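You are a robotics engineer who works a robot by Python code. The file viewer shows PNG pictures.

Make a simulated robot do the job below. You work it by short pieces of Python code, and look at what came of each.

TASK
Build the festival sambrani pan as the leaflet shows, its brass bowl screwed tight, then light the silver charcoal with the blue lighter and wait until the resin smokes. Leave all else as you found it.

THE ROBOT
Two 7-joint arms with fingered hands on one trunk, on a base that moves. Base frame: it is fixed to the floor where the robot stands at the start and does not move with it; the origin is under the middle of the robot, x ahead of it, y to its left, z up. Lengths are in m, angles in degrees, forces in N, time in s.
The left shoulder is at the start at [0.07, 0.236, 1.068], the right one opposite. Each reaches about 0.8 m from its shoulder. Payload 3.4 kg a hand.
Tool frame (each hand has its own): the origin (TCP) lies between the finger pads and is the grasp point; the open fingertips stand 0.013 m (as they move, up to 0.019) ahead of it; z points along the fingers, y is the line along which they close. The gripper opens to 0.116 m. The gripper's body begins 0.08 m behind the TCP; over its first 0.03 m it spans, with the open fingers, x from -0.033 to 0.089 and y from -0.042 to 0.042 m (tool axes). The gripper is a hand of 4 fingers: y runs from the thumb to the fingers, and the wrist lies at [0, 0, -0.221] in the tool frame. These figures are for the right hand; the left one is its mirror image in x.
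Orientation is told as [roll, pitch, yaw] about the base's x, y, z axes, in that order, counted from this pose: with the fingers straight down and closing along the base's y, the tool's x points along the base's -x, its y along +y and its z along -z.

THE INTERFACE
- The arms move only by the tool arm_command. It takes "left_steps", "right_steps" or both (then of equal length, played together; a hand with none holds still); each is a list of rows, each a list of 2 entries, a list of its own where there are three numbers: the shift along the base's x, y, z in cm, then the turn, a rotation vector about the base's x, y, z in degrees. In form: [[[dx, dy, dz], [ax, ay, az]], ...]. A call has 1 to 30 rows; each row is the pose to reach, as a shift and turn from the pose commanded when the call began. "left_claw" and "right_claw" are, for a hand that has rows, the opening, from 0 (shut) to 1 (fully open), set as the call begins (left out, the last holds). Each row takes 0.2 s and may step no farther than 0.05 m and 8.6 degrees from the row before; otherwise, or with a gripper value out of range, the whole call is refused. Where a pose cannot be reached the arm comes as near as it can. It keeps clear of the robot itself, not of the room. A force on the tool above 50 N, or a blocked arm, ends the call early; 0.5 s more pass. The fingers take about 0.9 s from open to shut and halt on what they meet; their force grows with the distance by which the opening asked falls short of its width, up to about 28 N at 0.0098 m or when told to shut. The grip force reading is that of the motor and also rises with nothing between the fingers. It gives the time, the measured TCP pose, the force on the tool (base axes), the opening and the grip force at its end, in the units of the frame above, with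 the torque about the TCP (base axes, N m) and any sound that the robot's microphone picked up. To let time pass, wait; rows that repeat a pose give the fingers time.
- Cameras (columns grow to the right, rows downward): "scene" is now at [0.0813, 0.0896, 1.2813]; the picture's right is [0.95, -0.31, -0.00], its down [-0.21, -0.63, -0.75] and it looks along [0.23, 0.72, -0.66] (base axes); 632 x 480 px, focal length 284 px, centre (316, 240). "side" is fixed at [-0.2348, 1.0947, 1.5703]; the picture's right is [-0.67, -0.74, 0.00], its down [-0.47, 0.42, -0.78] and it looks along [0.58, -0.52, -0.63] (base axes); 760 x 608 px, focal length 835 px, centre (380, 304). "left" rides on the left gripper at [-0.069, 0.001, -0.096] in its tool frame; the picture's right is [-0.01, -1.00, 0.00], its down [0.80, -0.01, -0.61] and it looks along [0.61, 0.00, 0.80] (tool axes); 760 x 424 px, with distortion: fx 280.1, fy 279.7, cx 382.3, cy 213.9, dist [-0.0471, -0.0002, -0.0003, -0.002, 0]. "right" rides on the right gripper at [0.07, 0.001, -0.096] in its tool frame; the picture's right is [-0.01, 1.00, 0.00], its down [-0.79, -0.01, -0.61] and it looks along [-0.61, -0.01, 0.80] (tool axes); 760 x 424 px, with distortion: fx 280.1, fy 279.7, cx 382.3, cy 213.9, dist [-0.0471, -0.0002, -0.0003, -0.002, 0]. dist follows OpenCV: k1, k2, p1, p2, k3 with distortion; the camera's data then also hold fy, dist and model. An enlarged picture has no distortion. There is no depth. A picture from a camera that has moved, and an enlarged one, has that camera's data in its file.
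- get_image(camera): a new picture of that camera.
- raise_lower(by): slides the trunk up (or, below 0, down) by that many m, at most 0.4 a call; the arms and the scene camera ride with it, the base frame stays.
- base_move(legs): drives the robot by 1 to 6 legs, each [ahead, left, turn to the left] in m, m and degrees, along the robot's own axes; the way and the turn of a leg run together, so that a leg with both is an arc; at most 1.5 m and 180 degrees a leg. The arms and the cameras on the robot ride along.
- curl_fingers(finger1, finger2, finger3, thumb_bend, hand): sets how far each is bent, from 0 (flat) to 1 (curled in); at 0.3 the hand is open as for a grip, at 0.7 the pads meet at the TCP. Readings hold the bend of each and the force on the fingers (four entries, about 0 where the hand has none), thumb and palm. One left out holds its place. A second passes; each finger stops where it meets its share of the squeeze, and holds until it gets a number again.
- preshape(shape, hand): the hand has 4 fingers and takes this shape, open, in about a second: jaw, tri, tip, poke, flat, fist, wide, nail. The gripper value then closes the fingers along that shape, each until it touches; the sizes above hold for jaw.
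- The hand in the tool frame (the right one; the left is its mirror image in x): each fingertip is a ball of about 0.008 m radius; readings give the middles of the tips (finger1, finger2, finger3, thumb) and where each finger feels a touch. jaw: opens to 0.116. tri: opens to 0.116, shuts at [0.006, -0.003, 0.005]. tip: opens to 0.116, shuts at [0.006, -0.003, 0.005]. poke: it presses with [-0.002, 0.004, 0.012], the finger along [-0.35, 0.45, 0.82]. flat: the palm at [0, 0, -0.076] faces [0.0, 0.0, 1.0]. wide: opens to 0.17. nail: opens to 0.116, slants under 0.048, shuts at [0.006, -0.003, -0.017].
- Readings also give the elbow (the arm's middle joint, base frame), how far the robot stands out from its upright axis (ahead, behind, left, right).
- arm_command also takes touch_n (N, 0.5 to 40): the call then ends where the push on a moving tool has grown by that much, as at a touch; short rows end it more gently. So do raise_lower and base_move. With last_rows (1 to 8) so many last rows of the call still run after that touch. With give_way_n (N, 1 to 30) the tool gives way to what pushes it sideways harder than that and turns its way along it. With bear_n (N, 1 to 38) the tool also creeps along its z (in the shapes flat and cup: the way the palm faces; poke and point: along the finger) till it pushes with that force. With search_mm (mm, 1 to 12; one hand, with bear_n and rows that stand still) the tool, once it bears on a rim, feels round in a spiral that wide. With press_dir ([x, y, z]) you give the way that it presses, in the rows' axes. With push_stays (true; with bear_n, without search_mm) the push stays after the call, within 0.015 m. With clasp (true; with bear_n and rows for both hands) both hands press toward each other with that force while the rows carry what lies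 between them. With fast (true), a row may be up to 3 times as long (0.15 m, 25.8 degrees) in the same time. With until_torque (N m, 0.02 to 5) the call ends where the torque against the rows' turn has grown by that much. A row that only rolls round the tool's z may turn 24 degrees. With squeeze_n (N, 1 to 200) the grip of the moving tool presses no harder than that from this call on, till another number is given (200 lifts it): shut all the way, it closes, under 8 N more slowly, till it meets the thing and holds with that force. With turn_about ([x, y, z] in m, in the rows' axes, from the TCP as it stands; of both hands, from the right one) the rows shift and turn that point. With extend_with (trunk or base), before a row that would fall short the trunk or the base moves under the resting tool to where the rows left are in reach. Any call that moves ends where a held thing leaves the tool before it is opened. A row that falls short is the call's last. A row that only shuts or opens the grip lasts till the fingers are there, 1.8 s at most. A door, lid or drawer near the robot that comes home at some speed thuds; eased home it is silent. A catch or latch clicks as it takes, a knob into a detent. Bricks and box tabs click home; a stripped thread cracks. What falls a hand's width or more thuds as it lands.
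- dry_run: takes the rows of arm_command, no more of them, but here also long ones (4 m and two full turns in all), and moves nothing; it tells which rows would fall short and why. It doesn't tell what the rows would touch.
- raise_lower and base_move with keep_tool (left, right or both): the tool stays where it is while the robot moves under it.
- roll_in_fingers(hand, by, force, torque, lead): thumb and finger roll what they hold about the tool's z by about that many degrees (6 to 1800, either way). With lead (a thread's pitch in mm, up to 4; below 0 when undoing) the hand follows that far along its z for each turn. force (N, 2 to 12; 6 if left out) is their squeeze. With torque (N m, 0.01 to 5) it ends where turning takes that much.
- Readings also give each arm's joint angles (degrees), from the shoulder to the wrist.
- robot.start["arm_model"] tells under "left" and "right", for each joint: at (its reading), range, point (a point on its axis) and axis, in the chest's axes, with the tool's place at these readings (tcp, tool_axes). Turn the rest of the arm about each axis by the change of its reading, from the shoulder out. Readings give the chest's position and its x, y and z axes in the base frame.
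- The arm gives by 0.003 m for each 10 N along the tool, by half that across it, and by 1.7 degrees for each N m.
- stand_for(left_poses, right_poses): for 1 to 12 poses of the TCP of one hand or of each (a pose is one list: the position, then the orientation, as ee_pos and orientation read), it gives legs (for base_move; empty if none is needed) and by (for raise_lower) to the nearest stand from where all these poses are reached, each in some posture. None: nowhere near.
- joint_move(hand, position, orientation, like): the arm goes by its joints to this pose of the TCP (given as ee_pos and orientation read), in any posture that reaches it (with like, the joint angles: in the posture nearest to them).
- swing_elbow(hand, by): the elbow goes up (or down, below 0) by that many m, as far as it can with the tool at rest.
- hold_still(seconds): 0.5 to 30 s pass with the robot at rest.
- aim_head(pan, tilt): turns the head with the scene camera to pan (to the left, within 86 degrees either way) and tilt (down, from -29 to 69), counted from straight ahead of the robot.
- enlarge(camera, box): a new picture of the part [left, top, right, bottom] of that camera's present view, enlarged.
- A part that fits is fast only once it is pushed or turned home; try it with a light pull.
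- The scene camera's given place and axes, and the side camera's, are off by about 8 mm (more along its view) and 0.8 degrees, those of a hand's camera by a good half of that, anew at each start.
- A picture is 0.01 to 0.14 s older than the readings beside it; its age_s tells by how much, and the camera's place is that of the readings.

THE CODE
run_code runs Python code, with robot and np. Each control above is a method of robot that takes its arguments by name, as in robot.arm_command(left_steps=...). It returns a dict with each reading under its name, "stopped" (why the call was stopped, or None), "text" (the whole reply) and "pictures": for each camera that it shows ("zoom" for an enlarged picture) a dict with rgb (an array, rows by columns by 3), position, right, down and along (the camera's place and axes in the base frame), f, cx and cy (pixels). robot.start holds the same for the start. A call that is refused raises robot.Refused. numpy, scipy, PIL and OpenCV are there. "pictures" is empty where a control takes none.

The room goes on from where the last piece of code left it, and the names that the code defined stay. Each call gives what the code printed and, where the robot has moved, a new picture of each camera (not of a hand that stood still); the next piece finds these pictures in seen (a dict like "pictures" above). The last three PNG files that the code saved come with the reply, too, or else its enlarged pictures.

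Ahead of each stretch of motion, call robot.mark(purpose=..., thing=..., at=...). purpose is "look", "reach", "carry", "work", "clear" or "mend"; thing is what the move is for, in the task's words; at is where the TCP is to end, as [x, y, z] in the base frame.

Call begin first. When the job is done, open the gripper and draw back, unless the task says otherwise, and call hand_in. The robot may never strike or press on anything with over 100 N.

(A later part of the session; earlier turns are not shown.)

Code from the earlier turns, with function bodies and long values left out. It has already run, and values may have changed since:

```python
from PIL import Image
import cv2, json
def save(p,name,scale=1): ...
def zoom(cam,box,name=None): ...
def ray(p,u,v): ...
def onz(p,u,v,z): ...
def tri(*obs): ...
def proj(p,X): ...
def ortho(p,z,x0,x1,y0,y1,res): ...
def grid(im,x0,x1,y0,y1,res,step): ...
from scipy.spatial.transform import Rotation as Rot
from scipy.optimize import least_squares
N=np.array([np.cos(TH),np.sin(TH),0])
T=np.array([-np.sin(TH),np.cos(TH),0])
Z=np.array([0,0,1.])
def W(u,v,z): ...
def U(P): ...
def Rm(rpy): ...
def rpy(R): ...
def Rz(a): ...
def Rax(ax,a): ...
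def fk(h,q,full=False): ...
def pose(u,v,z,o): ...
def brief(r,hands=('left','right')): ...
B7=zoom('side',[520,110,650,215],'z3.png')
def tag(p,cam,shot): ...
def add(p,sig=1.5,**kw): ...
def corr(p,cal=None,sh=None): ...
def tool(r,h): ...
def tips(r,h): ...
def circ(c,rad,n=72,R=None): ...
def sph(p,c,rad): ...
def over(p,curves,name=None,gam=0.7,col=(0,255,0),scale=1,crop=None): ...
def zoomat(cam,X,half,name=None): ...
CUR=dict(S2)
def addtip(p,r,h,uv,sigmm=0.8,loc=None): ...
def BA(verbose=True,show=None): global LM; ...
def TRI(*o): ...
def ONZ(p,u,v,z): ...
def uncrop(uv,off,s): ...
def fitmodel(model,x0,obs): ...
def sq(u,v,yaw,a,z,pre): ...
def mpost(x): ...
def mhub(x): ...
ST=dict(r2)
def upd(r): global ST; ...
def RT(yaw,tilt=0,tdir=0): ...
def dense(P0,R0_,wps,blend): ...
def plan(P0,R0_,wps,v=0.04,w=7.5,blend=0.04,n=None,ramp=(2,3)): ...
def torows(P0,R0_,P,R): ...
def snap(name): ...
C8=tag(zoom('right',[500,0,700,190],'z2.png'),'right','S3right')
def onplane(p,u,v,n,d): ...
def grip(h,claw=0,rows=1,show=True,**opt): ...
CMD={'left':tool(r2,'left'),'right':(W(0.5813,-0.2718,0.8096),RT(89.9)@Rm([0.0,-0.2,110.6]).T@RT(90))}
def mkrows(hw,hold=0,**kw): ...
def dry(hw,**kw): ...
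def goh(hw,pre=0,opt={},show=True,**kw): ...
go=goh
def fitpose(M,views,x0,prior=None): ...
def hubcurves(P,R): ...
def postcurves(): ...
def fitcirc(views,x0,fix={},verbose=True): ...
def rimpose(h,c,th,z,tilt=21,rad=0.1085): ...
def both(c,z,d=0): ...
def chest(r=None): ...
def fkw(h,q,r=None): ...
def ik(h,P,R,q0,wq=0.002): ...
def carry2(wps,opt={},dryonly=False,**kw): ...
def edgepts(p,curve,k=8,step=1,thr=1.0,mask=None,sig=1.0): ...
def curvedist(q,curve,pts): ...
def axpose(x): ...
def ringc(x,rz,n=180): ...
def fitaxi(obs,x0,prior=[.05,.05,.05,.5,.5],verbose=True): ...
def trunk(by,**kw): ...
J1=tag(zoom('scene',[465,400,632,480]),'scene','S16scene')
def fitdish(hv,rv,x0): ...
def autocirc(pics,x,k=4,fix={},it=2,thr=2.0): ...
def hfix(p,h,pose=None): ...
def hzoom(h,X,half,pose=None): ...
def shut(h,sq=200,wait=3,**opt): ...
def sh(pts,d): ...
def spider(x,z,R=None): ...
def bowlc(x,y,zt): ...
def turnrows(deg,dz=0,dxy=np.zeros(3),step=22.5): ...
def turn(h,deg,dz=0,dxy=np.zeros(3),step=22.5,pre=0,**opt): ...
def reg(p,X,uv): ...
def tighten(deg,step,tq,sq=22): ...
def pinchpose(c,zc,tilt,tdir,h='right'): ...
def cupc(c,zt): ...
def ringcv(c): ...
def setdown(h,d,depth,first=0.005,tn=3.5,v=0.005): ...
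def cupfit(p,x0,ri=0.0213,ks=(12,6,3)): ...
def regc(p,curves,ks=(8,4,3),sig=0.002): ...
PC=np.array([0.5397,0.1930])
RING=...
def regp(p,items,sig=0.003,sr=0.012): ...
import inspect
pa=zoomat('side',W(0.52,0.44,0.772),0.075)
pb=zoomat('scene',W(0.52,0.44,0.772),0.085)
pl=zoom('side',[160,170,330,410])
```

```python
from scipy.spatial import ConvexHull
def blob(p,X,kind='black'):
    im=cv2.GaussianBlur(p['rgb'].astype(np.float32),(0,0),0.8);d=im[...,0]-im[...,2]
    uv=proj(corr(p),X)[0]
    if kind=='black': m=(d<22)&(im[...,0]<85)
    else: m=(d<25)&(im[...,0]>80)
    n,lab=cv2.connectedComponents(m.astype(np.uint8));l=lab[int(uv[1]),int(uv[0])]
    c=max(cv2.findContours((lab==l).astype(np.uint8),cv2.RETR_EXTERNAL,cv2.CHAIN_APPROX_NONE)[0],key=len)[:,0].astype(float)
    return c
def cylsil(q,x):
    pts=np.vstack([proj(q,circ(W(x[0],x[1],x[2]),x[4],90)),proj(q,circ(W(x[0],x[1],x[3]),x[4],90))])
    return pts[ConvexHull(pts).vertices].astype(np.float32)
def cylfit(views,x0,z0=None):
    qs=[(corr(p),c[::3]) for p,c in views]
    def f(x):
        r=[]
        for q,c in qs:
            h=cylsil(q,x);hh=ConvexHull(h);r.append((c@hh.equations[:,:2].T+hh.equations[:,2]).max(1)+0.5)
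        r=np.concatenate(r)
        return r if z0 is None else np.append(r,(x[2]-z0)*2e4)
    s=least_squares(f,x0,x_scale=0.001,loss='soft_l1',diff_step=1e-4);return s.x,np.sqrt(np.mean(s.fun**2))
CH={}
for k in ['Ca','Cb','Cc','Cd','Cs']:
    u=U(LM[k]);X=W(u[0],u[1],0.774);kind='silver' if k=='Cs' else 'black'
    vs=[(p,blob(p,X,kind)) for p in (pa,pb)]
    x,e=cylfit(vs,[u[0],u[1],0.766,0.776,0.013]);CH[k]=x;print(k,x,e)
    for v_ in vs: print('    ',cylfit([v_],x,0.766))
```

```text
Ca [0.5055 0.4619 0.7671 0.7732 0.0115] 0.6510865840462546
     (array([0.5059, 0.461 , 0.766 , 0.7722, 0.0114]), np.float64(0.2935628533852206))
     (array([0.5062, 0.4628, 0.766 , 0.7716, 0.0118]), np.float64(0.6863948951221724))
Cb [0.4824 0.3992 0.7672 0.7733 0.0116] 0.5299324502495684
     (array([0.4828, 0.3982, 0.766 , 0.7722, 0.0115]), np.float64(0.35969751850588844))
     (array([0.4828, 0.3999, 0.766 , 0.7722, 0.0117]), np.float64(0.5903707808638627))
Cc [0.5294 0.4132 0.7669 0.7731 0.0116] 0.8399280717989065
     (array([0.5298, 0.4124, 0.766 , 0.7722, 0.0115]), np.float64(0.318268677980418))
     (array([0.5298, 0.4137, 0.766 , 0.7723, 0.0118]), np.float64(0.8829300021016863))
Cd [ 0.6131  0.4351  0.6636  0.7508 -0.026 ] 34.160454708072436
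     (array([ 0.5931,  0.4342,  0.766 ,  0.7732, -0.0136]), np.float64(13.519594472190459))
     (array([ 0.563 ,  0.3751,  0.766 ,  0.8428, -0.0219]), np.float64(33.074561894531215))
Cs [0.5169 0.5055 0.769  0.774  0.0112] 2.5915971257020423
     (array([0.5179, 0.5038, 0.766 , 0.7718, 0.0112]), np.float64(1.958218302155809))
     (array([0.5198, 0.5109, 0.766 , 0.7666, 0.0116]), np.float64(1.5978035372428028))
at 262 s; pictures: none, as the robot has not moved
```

```python
def silpts(p,x,k=6):
    q=corr(p);h=cylsil(q,x);c=h.mean(0);im=cv2.GaussianBlur(np.sqrt(p['rgb'].astype(np.float32)/255)*255,(0,0),1.0);out=[]
    hh=np.vstack([h,h[:1]]);L=np.r_[0,np.cumsum(np.linalg.norm(np.diff(hh,axis=0),axis=1))];ss=np.linspace(0,L[-1],70,endpoint=False)
    P=np.stack([np.interp(ss,L,hh[:,0]),np.interp(ss,L,hh[:,1])],1);s=np.arange(-k,k+.01,.5)
    for a in P:
        b=(a-c)/np.linalg.norm(a-c);X=(a+s[:,None]*b).astype(np.float32);v=cv2.remap(im,X[:,0:1],X[:,1:2],cv2.INTER_LINEAR)[:,0]
        g=np.gradient(v[:,0]-v[:,2]);j=g.argmax()
        if 0<j<len(s)-1: out.append(X[j])
    return np.repeat(np.array(out),3,0)
for k in ['Ca','Cb','Cc','Cd','Cs']:
    u=U(LM[k]);x=np.array([u[0],u[1],0.7668,0.7735,0.0116])
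    for kk in (9,5): x,e=cylfit([(p,silpts(p,x,kk)) for p in (pa,pb)],x)
    CH[k]=x;print(k,x,e)
cv_=[circ(W(x[0],x[1],z),x[4]) for x in CH.values() for z in x[2:4]]
over(pa,cv_,'z1.png');over(pb,cv_,'z2.png')
RS={k:U(LM[k]) for k in ['R1','R2','R3','R4','R5']}
def fingerpts(P,R,half,L=0.035):
    out=[]
    for sx in (-1,1):
        for sy in (-1,1):
            for s in np.linspace(0,L,8):
                out.append([*U(P+R@np.array([sx*0.019,sy*(half+s*0.707),0.0045-s*0.707])),0.008+0.002*s/L])
    return np.array(out)
def lpose(c,zc,yaw,side=-1,tilt=0):
    """left hand; the pair at tool x=side*0.019 is centred on c; tilt lifts the idle pair"""
    R=RT(yaw)
    if tilt: R=Rax(R[:,1],tilt*(-side))@R
    return W(c[0],c[1],zc)-R@np.array([side*0.019,0,0.0045]),R
P,R=lpose([0.5,0.4],0.777,-96,-1,15);print(fingerpts(P,R,0.026)[[0,8,16,24]])
def clear_tray(k,yaw,side,items,half=0.026,tilt=0):
    c=items[k];d=1
    for hf in (half,0.018,0.008):
        F=fingerpts(*lpose(c,0.775,yaw,side,tilt),hf)
        for j,o in items.items():
            if j==k: continue
            r,top=(0.0116,0.7735) if j[0]=='C' else (0.009,0.779)
            dr=np.maximum(np.linalg.norm(F[:,:2]-o[:2],axis=1)-r,0);dz=np.maximum(F[:,2]-top,0);d=min(d,(np.hypot(dr,dz)-F[:,3]).min())
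        cs=np.array([(0.4375,0.536),(0.446,0.3355),(0.617,0.343),(0.607,0.542)])
        for a,b in zip(cs,np.roll(cs,-1,0)):
            t=(b-a)/np.linalg.norm(b-a);n=np.array([-t[1],t[0]]);s=(F[:,:2]-a)@n
            dr=np.maximum(np.abs(s-0.003)-0.004,0);dz=np.maximum(F[:,2]-0.7695,0);d=min(d,(np.hypot(dr,dz)-F[:,3]).min())
    return d
ITEMS={**{k:CH[k][:2] for k in CH},**{k:RS[k][:2] for k in RS}}
yaws=np.arange(-180,31,15);print('        ',yaws)
for k in CH:
    for side in (-1,1): print(k,side,np.round([1e3*clear_tray(k,y,side,ITEMS) for y in yaws]).astype(int))
```

```text
Ca [0.5054 0.4621 0.7677 0.7734 0.0113] 0.43284808461223817
Cb [0.4822 0.3993 0.7678 0.7735 0.0113] 0.3964758595110028
Cc [0.5292 0.4135 0.7677 0.7734 0.0113] 0.34808905618392105
Cd [0.5898 0.4356 0.7676 0.7733 0.0113] 0.6009557631088966
Cs [0.5172 0.5053 0.7675 0.7737 0.0115] 0.34217564772158604
[[0.4741 0.4027 0.777  0.008 ]
 [0.5259 0.3973 0.777  0.008 ]
 [0.478  0.4392 0.7868 0.008 ]
 [0.5297 0.4338 0.7868 0.008 ]]
         [-180 -165 -150 -135 -120 -105  -90  -75  -60  -45  -30  -15    0   15
   30]
Ca -1 [-8 -8 -8 -7 -6 -6 -6 -6 -6 -2 -2 -8 -8 -8 -8]
Ca 1 [-8 -8 -8 -8 -8 -8 -6 -4 -5 -8 -8 -8 -8 -8 -8]
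Cb -1 [-6 -6 -6 -6 -8 -8 -8 -8 -8 -8 -8 -3 -2 -4 -2]
Cb 1 [-2 -4 -2 -2 -2 -2 -1  1  2  2 -6 -6 -6 -6 -6]
Cc -1 [-8 -8 -8 -8 -6 -6 -8 -8 -5 -6 -6 -6 -6 -6 -6]
Cc 1 [-6 -6 -6 -6 -6 -4  2 -5 -8 -8 -8 -8 -8 -8 -8]
Cd -1 [ 4  2 -2 -2 -3 -2 -2 -8 -8 -8 -5 -8 -8 -8 -8]
Cd 1 [-8 -8 -8 -8 -8 -8 -8 -8 -2 -2 -5 -3  4  2 -2]
Cs -1 [-2 -2 -2 -2 -2 -2 -2 -2 -2 -2 -2 -2 -2 -2 -6]
Cs 1 [-2 -2 -6 -6 -6 -6 -8 -6 -6  0 -5 -8 -2 -2 -2]
at 262 s; pictures: z1.png, z2.png
```

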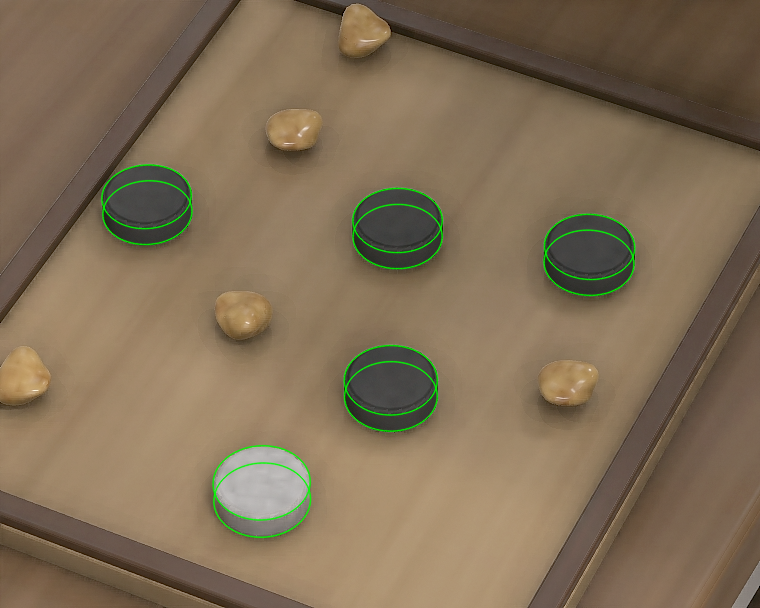

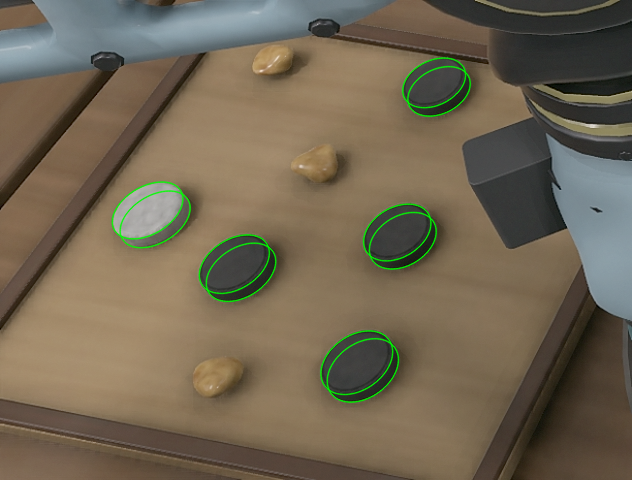

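```python
print('        ',yaws)
for k in CH:
    for side in (-1,1): print(k,side,np.round([1e3*clear_tray(k,y,side,ITEMS,0.025,20) for y in yaws]).astype(int))
for k in RS:
    for side in (-1,1): print(k,side,np.round([1e3*clear_tray(k,y,side,ITEMS,0.022,20) for y in yaws]).astype(int))
print(ST['left_fingertips'],ST['left_gripper_width'],ST['right_gripper_width'])
```

```text
[-180 -165 -150 -135 -120 -105  -90  -75  -60  -45  -30  -15    0   15
   30]
Ca -1 [ 1  1  1  1  5 -2 -5 -5 -5  0  1 -2  0  1  1]
Ca 1 [ 0  1  1  1  0 -5 -4 -2 -6 -3  0 -2  1  1  1]
Cb -1 [-1 -3  0  6  1  1  1  1  1  1  1  4  3 -2 -3]
Cb 1 [ 3 -2 -3  1  4  2  1  1  2  5  6  5 -1 -3  0]
Cc -1 [ 1  1  1  1 -3 -5 -1  1  3  7  1 -1  2  7  4]
Cc 1 [ 2  7  4 -1 -5 -3  4  1  1  1 -1  1  1  1  1]
Cd -1 [ 1  4 -1 -2 -2 -2 -2 -2 -2 -2 -4 -1  1  1 -1]
Cd 1 [ 1  1 -1 -2 -2 -2 -2 -2 -2 -2 -4 -4  1  4 -1]
Cs -1 [-2 -2 -1  2  6 10 10 10  8  3  0 -2 -2 -2 -1]
Cs 1 [-2 -2 -1  2  5  4  2  4  6  2  0 -2 -2 -2 -1]
R1 -1 [ 3  3  1 -2 -2 -2 -2 -2 -2 -2 -1  3  3  3  1]
R1 1 [ 3  3  1 -2 -2 -2 -2 -2 -2 -2 -1  3  3  3  1]
R2 -1 [6 3 5 5 2 0 0 3 8 5 3 5 6 6 6]
R2 1 [6 6 6 3 2 1 0 1 5 6 4 3 6 3 5]
R3 -1 [-4 -4  1  2  0  1  5  6  6  3  1 -3 -4 -1  6]
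R3 1 [-4 -1  6  1  0  0  1  1  1  1  0  1 -4 -4  1]
R4 -1 [-4 -2 -2 -2 -2 -2  0 -2 -2 -2 -2 -2 -4 -4 -2]
R4 1 [-4 -4 -2 -2 -2 -2  0 -2 -2 -2 -2 -3 -4 -2 -2]
R5 -1 [ 5  1  1 -1 -2 -2 -2 -2 -2 -2  1  6  2  1  2]
R5 1 [ 2  1  2 -1 -2 -2 -2 -2 -2 -2  1  5  5  1  1]
[[-0.0186, 0.0234, 0.0038], [0.0186, 0.0237, 0.0046], [0.0194, -0.023, 0.0038], [-0.0193, -0.0238, 0.0044]] 0.0333 0.0131
at 262 s; pictures: none, as the robot has not moved
```

```python
P0,R0=CMD['left'];Pb,Rb=lpose(CH['Cb'],0.815,-35,1,20)
Pn,Rn=pinchpose(RING['nr'],0.862,55,55)
hw={'left':[(P0+0.045*Z,None),(W(0.495,0.31,0.895),RT(-45,8,-40)),(Pb+0.035*Z,Rb),(Pb,Rb)],'right':[pinchpose([0.52,0.08],0.888,55,55),pinchpose(RING['nr'],0.88,55,55),(Pn,Rn)]}
dry(hw)
```

```text
10 rows: ['every row is in reach'] []
at 264 s; pictures: scene, side
```

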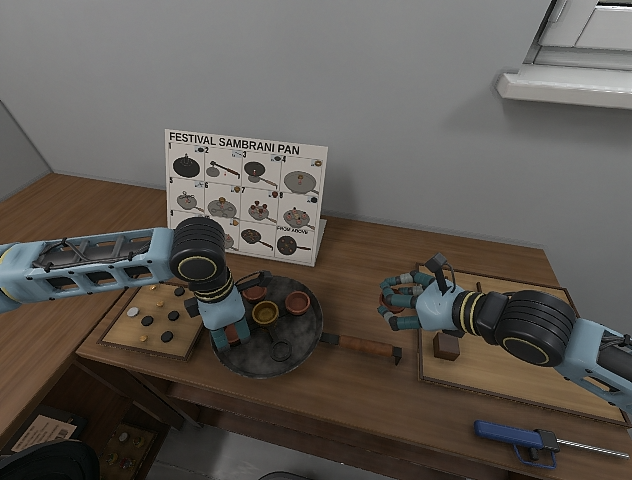

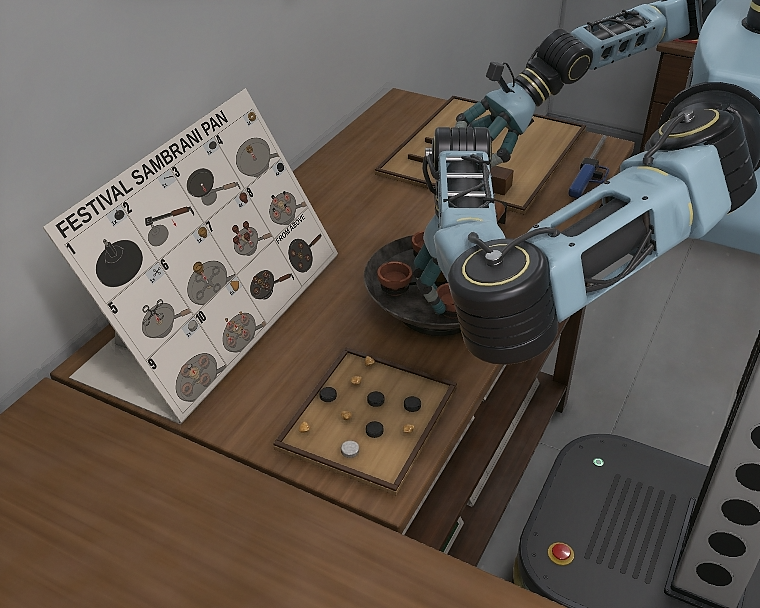

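```python
robot.mark(purpose='carry',thing='last clay cup to its ring; left hand on to the first black charcoal',at=[float(a) for a in Pn])
r=go(hw,pre=1,opt=dict(left_claw=0.48),blend=0.018,v=0.035)
```

```text
t 269.7 stopped: None base [0.1301, 0.0803, 20.7] chest z 1.1298
  left U [0.4866 0.3864 0.8247] rpy [-0.4, -19.8, -45.2] F [-0.2, 0.0, 0.2] Tq [-0.01, 0.01, 0.0] w 0.0556 gf 0.0 ff [0.1, 0.0, 0.0, 0.1, 0.0, 0.0] q [57.9, 103.8, -81.1, 125.2, 99.6, -54.1, 39.3]
  right U [0.4972 0.1496 0.8766] rpy [-36.0, 45.1, -150.5] F [0.1, 0.1, 0.3] Tq [-0.02, -0.03, -0.02] w 0.013 gf 10.0 ff [0.1, 8.7, 8.5, 0.0, 0.0, 0.1] q [27.6, 22.1, -70.3, 130.3, 9.6, -65.8, 151.0]
  >> ["left joints allow a turn about the tool's z of: [210.0, -130.0]", "right joints allow a turn about the tool's z of: [70.0, -290.0]"]
   off mm [-2.4  2.  -1. ] deg [  4.2  -9.1 -29. ] tips [[-0.0194, 0.0356, 0.0045], [0.019, 0.0359, 0.004], [0.0198, -0.0364, 0.0043], [-0.0189, -0.0362, 0.0035]] touch None
   off mm [-0.8  0.3 -1.4] deg [ 14.5  20.3 -17.6] tips [[0.0191, 0.0065, 0.0045], [-0.0183, 0.03, 0.0046], [-0.0186, -0.029, 0.004], [0.0186, -0.0042, 0.0044]] touch [None, [-0.0178, 0.025, 0.0049], [-0.0184, -0.0231, 0.0044], None]
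at 270 s; pictures: scene, right, left, side
```

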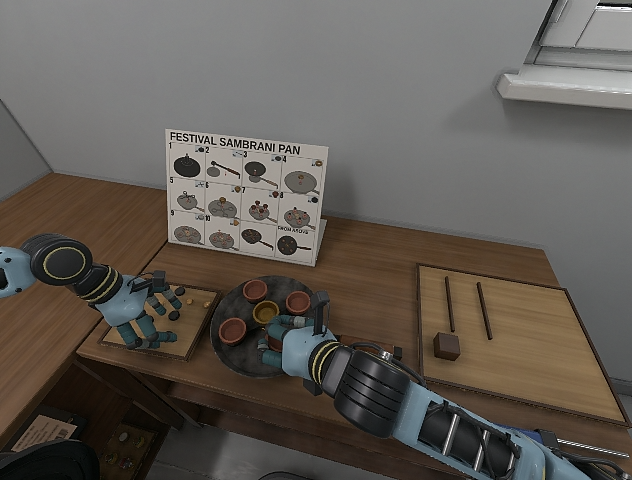

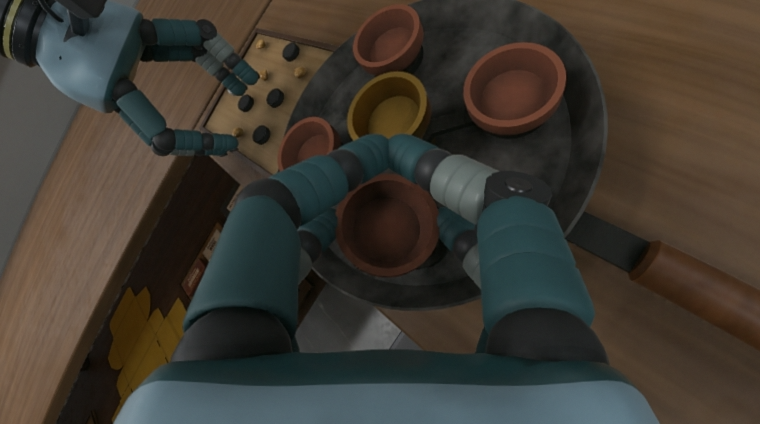

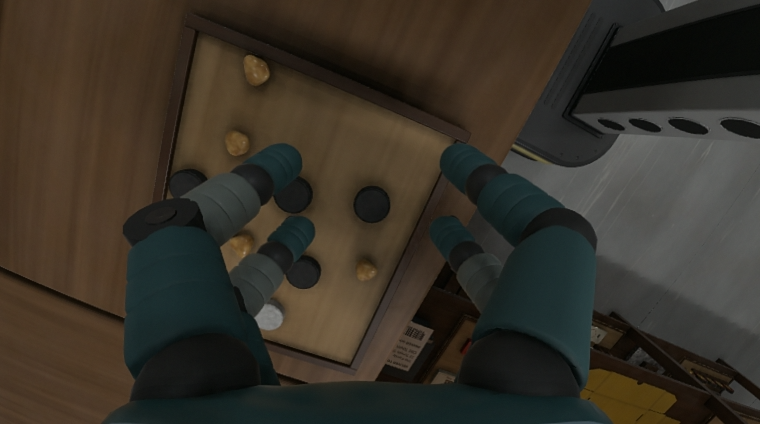

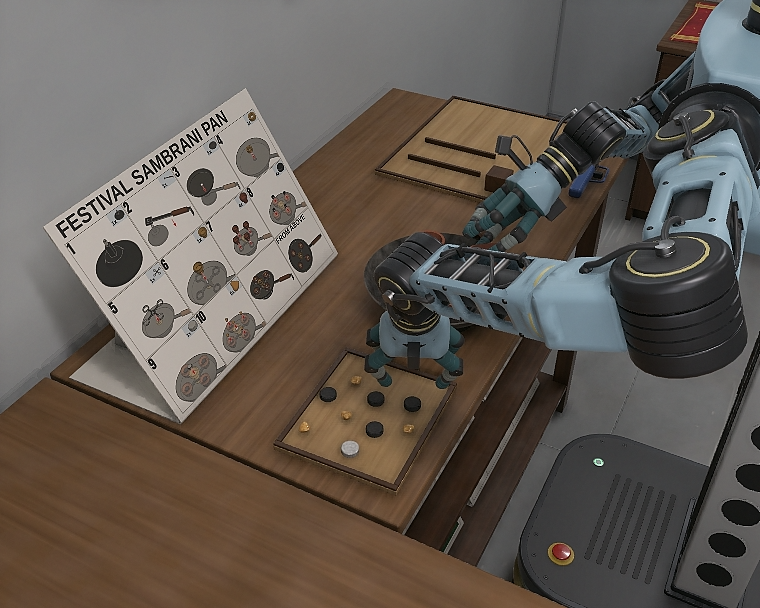

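```python
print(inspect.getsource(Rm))
R0=np.diag([-1.,1.,-1.])
for h in ('left','right'):
    Pm,Rm_=tool(ST,h);print(h,np.round(U(Pm-CMD[h][0])*1e3,1),np.round(Rot.from_matrix(Rm_@CMD[h][1].T).as_rotvec(degrees=True),1))
Pb,Rb=lpose(CH['Cb'],0.800,-35,1,20)
Pn,Rn=pinchpose(RING['nr'],0.861,55,55)
hw={'left':[(Pb,Rb)],'right':[(Pn,Rn)]}
dry(hw)
import re
src=''.join(inspect.getsource(v) for k,v in list(globals().items()) if inspect.isfunction(v) and v.__globals__ is globals())
used=set()
for k,v in list(globals().items()):
    if inspect.isfunction(v) and v.__globals__ is globals():
        def names(c):
            s=set(c.co_names)
            for cc in c.co_consts:
                if hasattr(cc,'co_names'): s|=names(cc)
            return s
        used|=names(v.__code__)
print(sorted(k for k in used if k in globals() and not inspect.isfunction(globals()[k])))
```

```text
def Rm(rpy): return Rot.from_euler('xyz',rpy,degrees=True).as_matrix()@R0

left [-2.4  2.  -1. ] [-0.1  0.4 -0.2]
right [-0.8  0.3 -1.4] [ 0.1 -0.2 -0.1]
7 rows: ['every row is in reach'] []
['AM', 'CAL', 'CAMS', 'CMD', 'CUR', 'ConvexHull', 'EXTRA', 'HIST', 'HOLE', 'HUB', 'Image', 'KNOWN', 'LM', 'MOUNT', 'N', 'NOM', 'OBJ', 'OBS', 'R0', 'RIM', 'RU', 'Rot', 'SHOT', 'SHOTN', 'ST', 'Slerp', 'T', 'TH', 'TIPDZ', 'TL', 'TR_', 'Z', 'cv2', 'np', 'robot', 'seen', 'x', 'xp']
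at 273 s; pictures: scene, side
```

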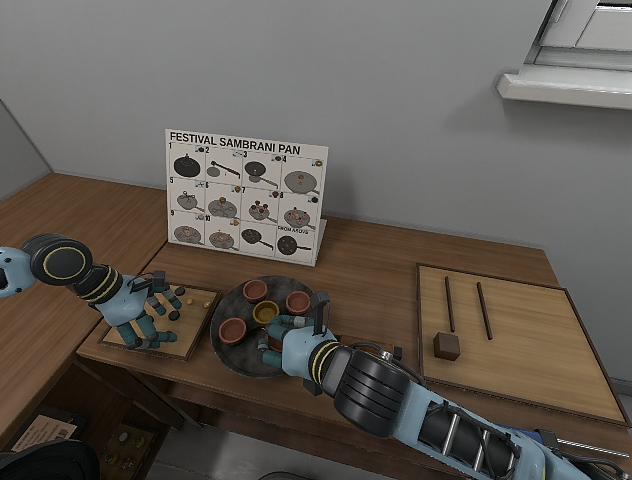

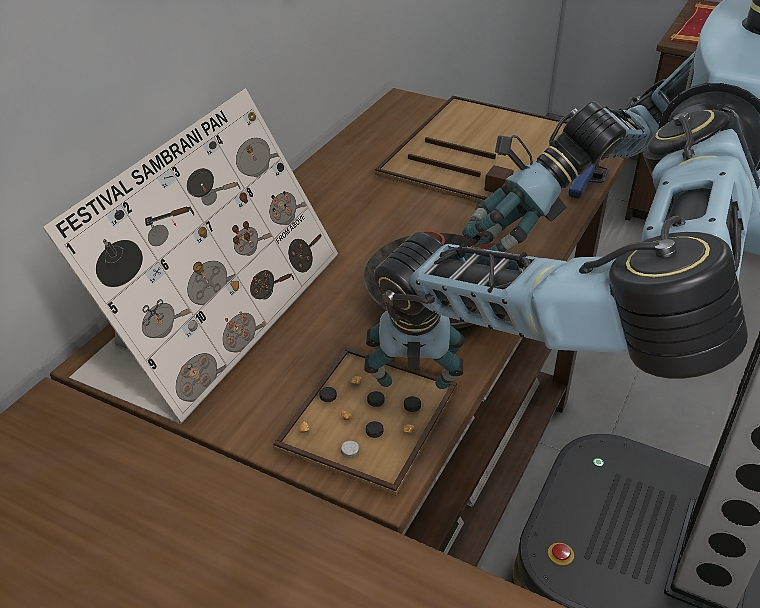

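```python
robot.mark(purpose='mend',thing='last clay cup upright over its ring; left hand over the black charcoal',at=[float(a) for a in Pn])
r=go(hw,opt=dict(left_claw=0.295))
```

```text
t 275.3 stopped: None base [0.1301, 0.0803, 20.7] chest z 1.1302
  left U [0.4955 0.3912 0.8096] rpy [-0.2, -20.1, -14.7] F [0.1, 1.2, -0.2] Tq [0.0, -0.02, -0.03] w 0.0344 gf 0.0 ff [0.2, 0.1, 0.0, 0.0, 0.1, 0.1] q [57.1, 105.9, -85.4, 130.8, 82.2, -44.0, 80.2]
  right U [0.4907 0.1557 0.8777] rpy [0.6, 55.2, -103.9] F [-0.3, 0.0, -0.3] Tq [0.04, 0.03, 0.01] w 0.013 gf 9.6 ff [0.1, 8.7, 8.6, 0.0, 0.1, 0.1] q [38.7, 23.4, -79.8, 130.3, 9.3, -65.5, 131.9]
  >> ["left joints allow a turn about the tool's z of: [250.0, -90.0]", "right joints allow a turn about the tool's z of: [100.0, -250.0]"]
   off mm [-0.1  1.3 -1.1] deg [-0.2  0.  -0.2] tips [[-0.0189, 0.0255, 0.0044], [0.0183, 0.0252, 0.0052], [0.0193, -0.0248, 0.0048], [-0.019, -0.0266, 0.0049]] touch None
   off mm [-0.3 -0.5 -1.4] deg [-0.  -0.4  0.2] tips [[0.0191, 0.0065, 0.0045], [-0.0183, 0.03, 0.0046], [-0.0186, -0.029, 0.004], [0.0186, -0.0042, 0.0044]] touch [None, [-0.0182, 0.0245, 0.0049], [-0.0187, -0.0237, 0.0041], None]
at 276 s; pictures: scene, right, left, side
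```

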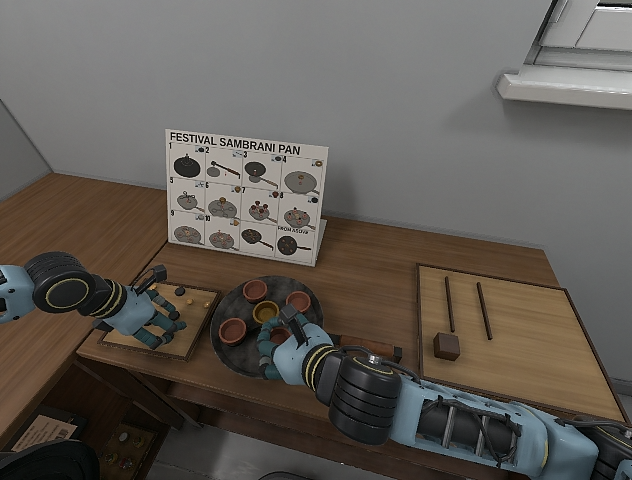

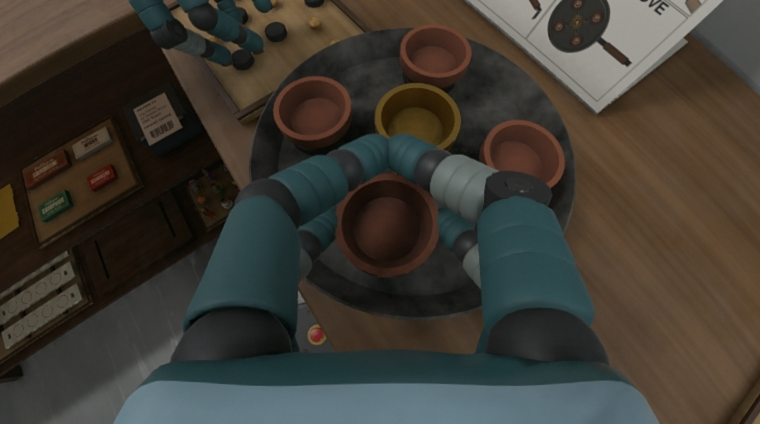

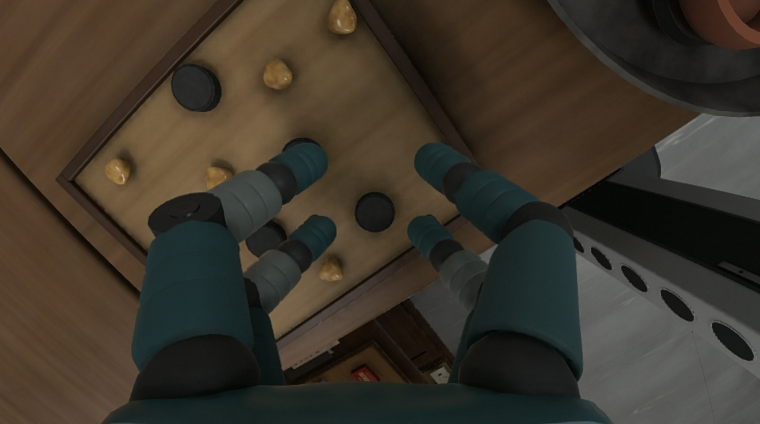

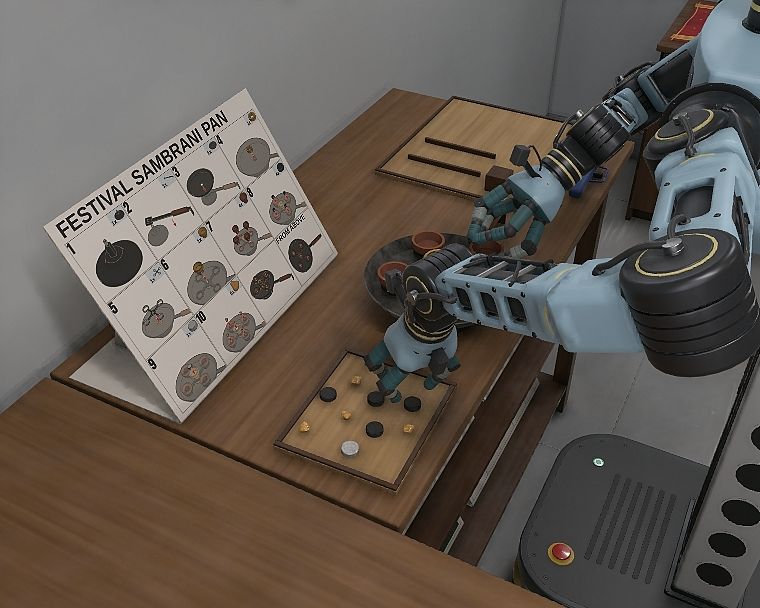

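```python
snap('S56')
pr=hfix(zoom('right',[200,10,680,278]),'right')
rims=[circ(W(*RING[k],0.8425),0.0213) for k in ('fl','nl','fr')]+[circ(W(*PC[:2],0.8535),0.0212)]
cu=circ(W(*RING['nr'],0.865),0.0213)
over(pr,rims+[cu,circ(W(*RING['nr'],0.865),0.0249)]+ringcv(RING['nr']),'z1.png',scale=1.6)
pl=hzoom('left',W(*CH['Cb'][:2],0.773),0.05)
over(pl,[circ(W(x[0],x[1],z),0.0115) for x in CH.values() for z in (0.7677,0.7735)],'z2.png')
ps=zoomat('scene',W(0.52,0.18,0.84),0.09);over(ps,rims+[cu]+ringcv(RING['nr']),'z3.png',scale=1.5)
```

```text
at 279 s; pictures: z1.png, z2.png, z3.png
```

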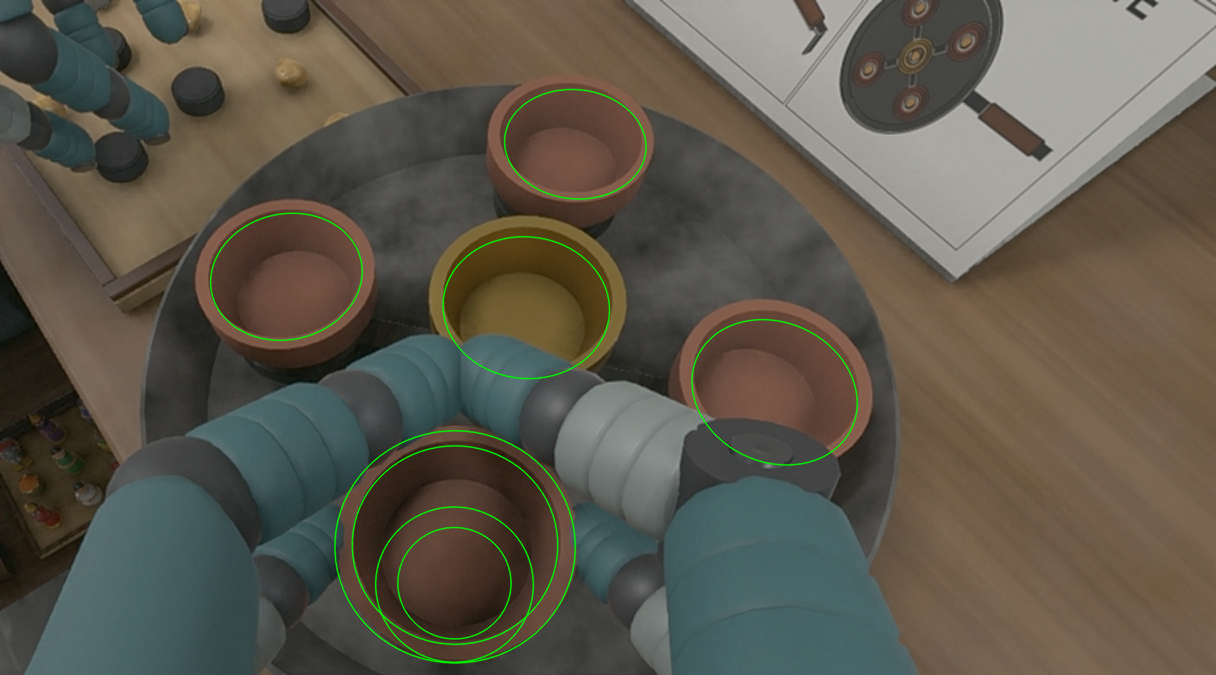

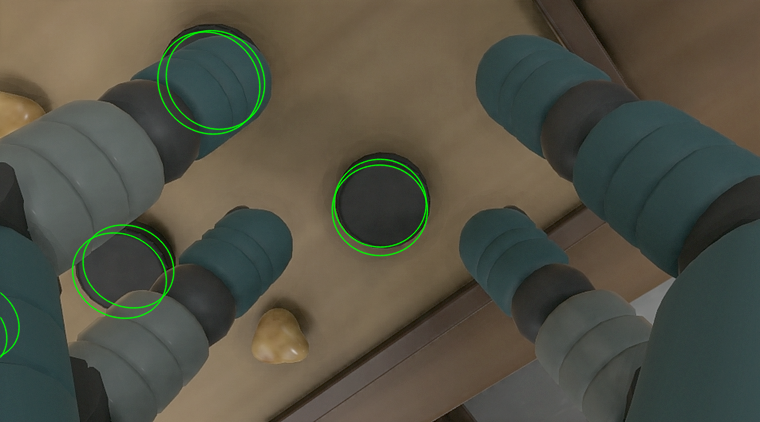

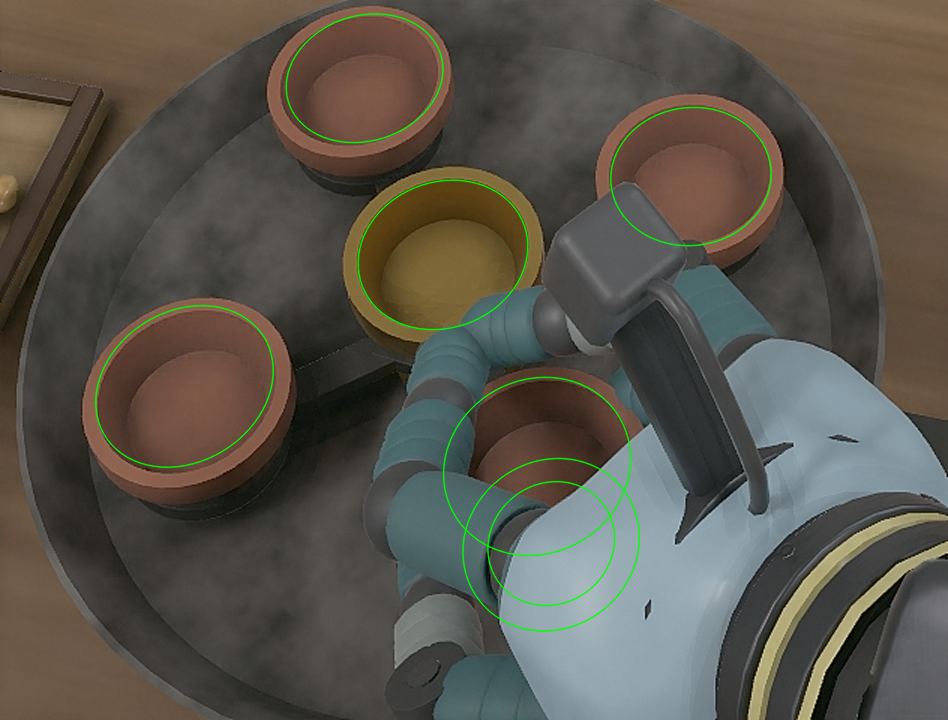

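```python
def rimreg(p,cs,masks=None,ks=(8,5,3)):
    q=p
    for kk in ks:
        items=[(c,edgepts(q,c[::2],k=kk,thr=1.5,mask=None if masks is None else masks[i])) for i,c in enumerate(cs)]
        import io,contextlib
        b=io.StringIO()
        with contextlib.redirect_stdout(b): fn=regp(p,[it for it in items if len(it[1])>3])
        q=fn(corr(p));q['cam']='fix';q['shot']='none'
    print(b.getvalue()[:70]);return q
outs=[circ(W(*RING[k],0.8425),0.0249) for k in ('fl','nl','fr')]+[circ(W(*PC[:2],0.8535),0.025)]
q0=corr(pr);q0['cam']='fix';q0['shot']='none'
# hand-picked outer rim points (1.6x picture)
pts=[[(488,143),(570,76),(654,143),(510,96),(633,98)],[(196,283),(290,199),(376,270),(222,225),(352,220)],[(680,372),(763,299),(872,398),(705,318),(840,329)],[(430,298),(526,216),(626,305),(458,239),(596,240)]]
fn=regp(pr,[(c,np.array(e)/1.6) for c,e in zip(outs,pts)]);q=fn(q0)
x=np.array([*RING['nr'],0.865,0.0213])
xa,xf=cupfit(q,x,ks=(6,4,3));print(xa,xf,RING['nr'])
over(q,rims+outs+[circ(W(*xa[:3]),0.0213),circ(W(*xa[:3]),0.0249)],'z1.png',scale=1.6)
for k in ('fl','nl','fr'): print(k,RING[k],cupfit(ps,[*RING[k],0.8425],ks=(6,4,3))[0])
print(PC,cupfit(ps,[*PC[:2],0.8535],ks=(6,4,3))[0])
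```

```text
camera shift [-3.1 -0.4 -1.3] [ 0.14 -0.33 -0.79] [-1.7  0.5  0.7  0.5  0.1 -0.5  0.2 -1.  -0.2  0.4  0.2  0.2  0.3  0.4
 -0.   0.6 -1.  -0.3 -0.4 -1.6]
circle [0.4854 0.1499 0.8655 0.0213] sd [0.11 0.12 0.39] rms 0.17
[0.4855 0.15   0.865  0.0213] [0.4854 0.1499 0.8655 0.0213] [0.4869 0.1502]
circle [0.5896 0.2358 0.8453 0.0213] sd [1.28 0.8  2.06] rms 0.17
fl [0.5925 0.2358] [0.5913 0.2369 0.8425 0.0213]
circle [0.4943 0.2435 0.8456 0.0213] sd [0.75 0.7  1.72] rms 0.15
nl [0.4969 0.2458] [0.4957 0.2447 0.8425 0.0213]
circle [0.5828 0.1405 0.8432 0.0213] sd [1.49 0.45 2.36] rms 0.4
fr [0.5825 0.1402] [0.5833 0.1407 0.8425 0.0213]
circle [0.5381 0.1921 0.8569 0.0213] sd [1.01 0.6  1.87] rms 0.33
[0.5397 0.193 ] [0.5399 0.1931 0.8535 0.0213]
at 279 s; pictures: z1.png
```

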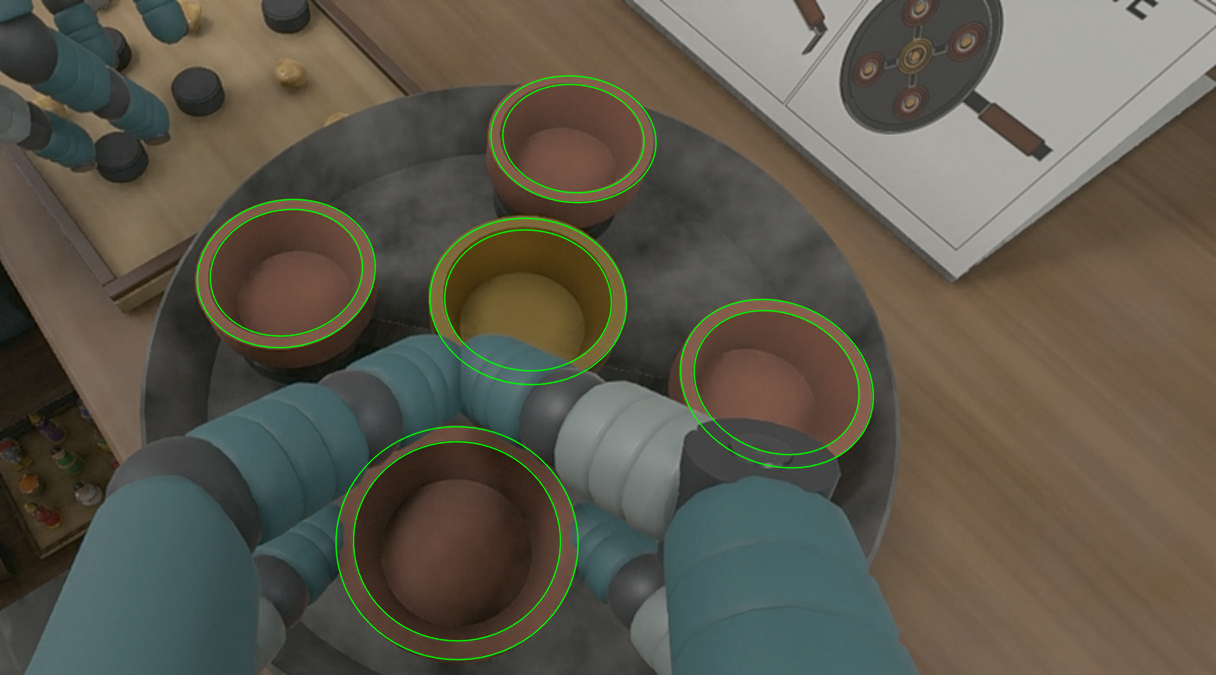

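```python
d=0.0017*N-0.0004*T
robot.mark(purpose='carry',thing='last clay cup into its ring',at=[float(a) for a in CMD['right'][0]+d-0.023*Z])
r=setdown('right',d,0.028)
```

```text
t 282.1 stopped: stopped in row 8 (right hand): the force on the tool changed by as much as was asked; the commanded pose now lies on the row's line, as far along as the tool got base [0.1301, 0.0803, 20.7] chest z 1.1302
  right U [0.4915 0.1542 0.8559] rpy [0.6, 55.2, -103.9] F [0.0, 0.7, 0.5] Tq [0.0, 0.05, -0.01] w 0.013 gf 10.0 ff [0.0, 8.8, 8.9, 0.0, 0.1, 0.0] q [36.4, 24.4, -80.7, 127.8, 6.9, -61.6, 131.5]
  >> ["right joints allow a turn about the tool's z of: [100.0, -250.0]", "stopped in row 8 (right hand): the force on the tool changed by as much as was asked; the commanded pose now lies on the row's line, as far along as the tool got"]
   off mm [-1.2 -1.5  4.8] deg [-0.  -0.4  0.2] tips [[0.0191, 0.0065, 0.0045], [-0.0183, 0.03, 0.0046], [-0.0186, -0.029, 0.004], [0.0186, -0.0042, 0.0044]] touch [None, [-0.0183, 0.0257, 0.0048], [-0.0183, -0.0223, 0.0041], None]
sank 23.2
at 282 s; pictures: scene, right, side
```

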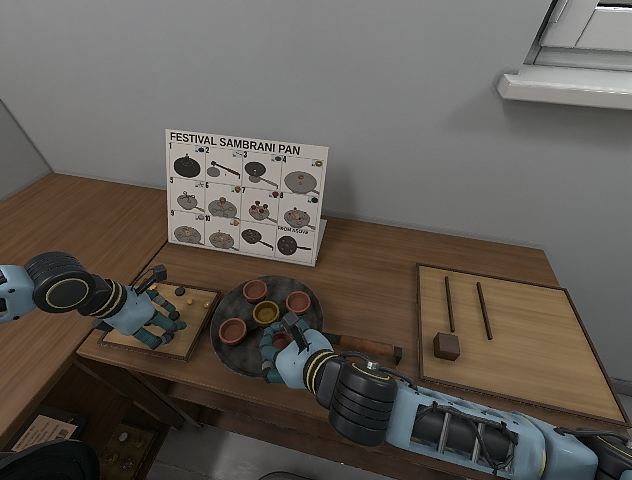

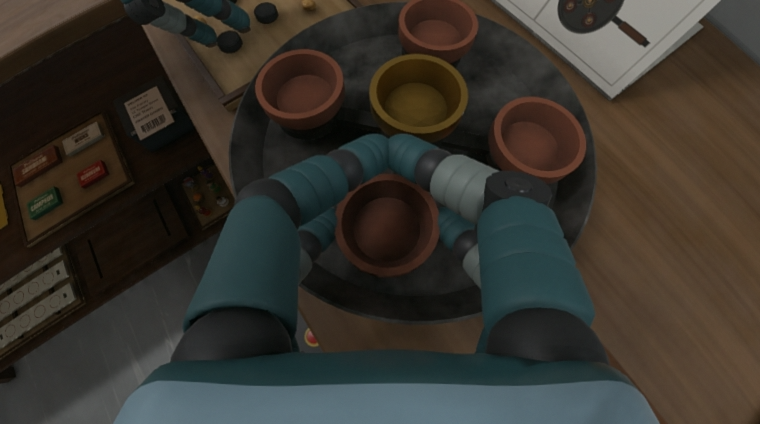

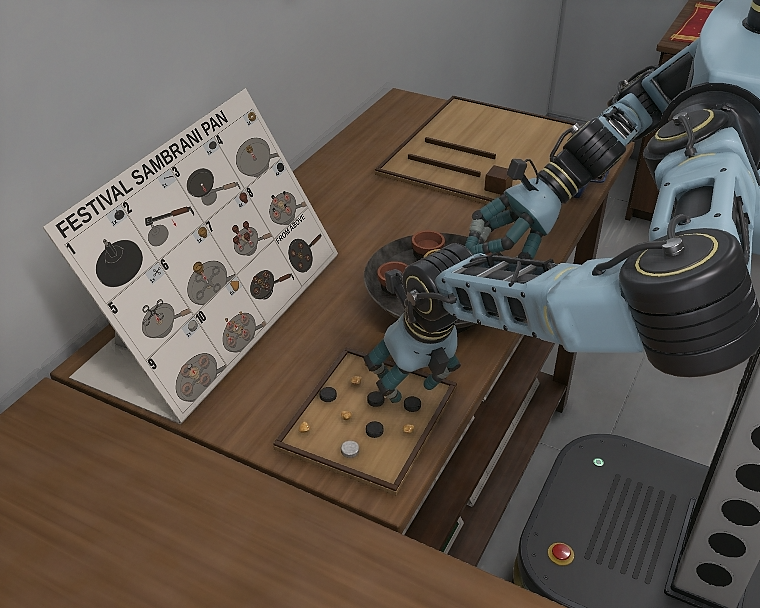

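```python
snap('S57')
for nm in ['A6','J1','B7','C8']:
    p=globals()[nm];print(nm,p['rgb'].shape,p.get('cam'),p.get('shot'),U(p['position']),p['f'])
def show(p,name,gam=0.75,scale=1.5,crop=None): over(p,[],name,gam=gam,scale=scale,crop=crop)
show(J1,'z1.png',scale=1.8);show(B7,'z2.png',scale=1.3);show(C8,'z3.png',scale=1.5)
```

```text
A6 (480, 632, 3) scene S2scene [0.2875 0.0492 1.2755] 1179.8
J1 (480, 632, 3) scene S16scene [0.2925 0.0482 1.3421] 1073.8
B7 (608, 760, 3) side side [0.1625 1.1077 1.5703] 4836.4
C8 (422, 760, 3) right S3right [ 0.586  -0.3429  0.955 ] 538.8
at 282 s; pictures: z1.png, z2.png, z3.png
```

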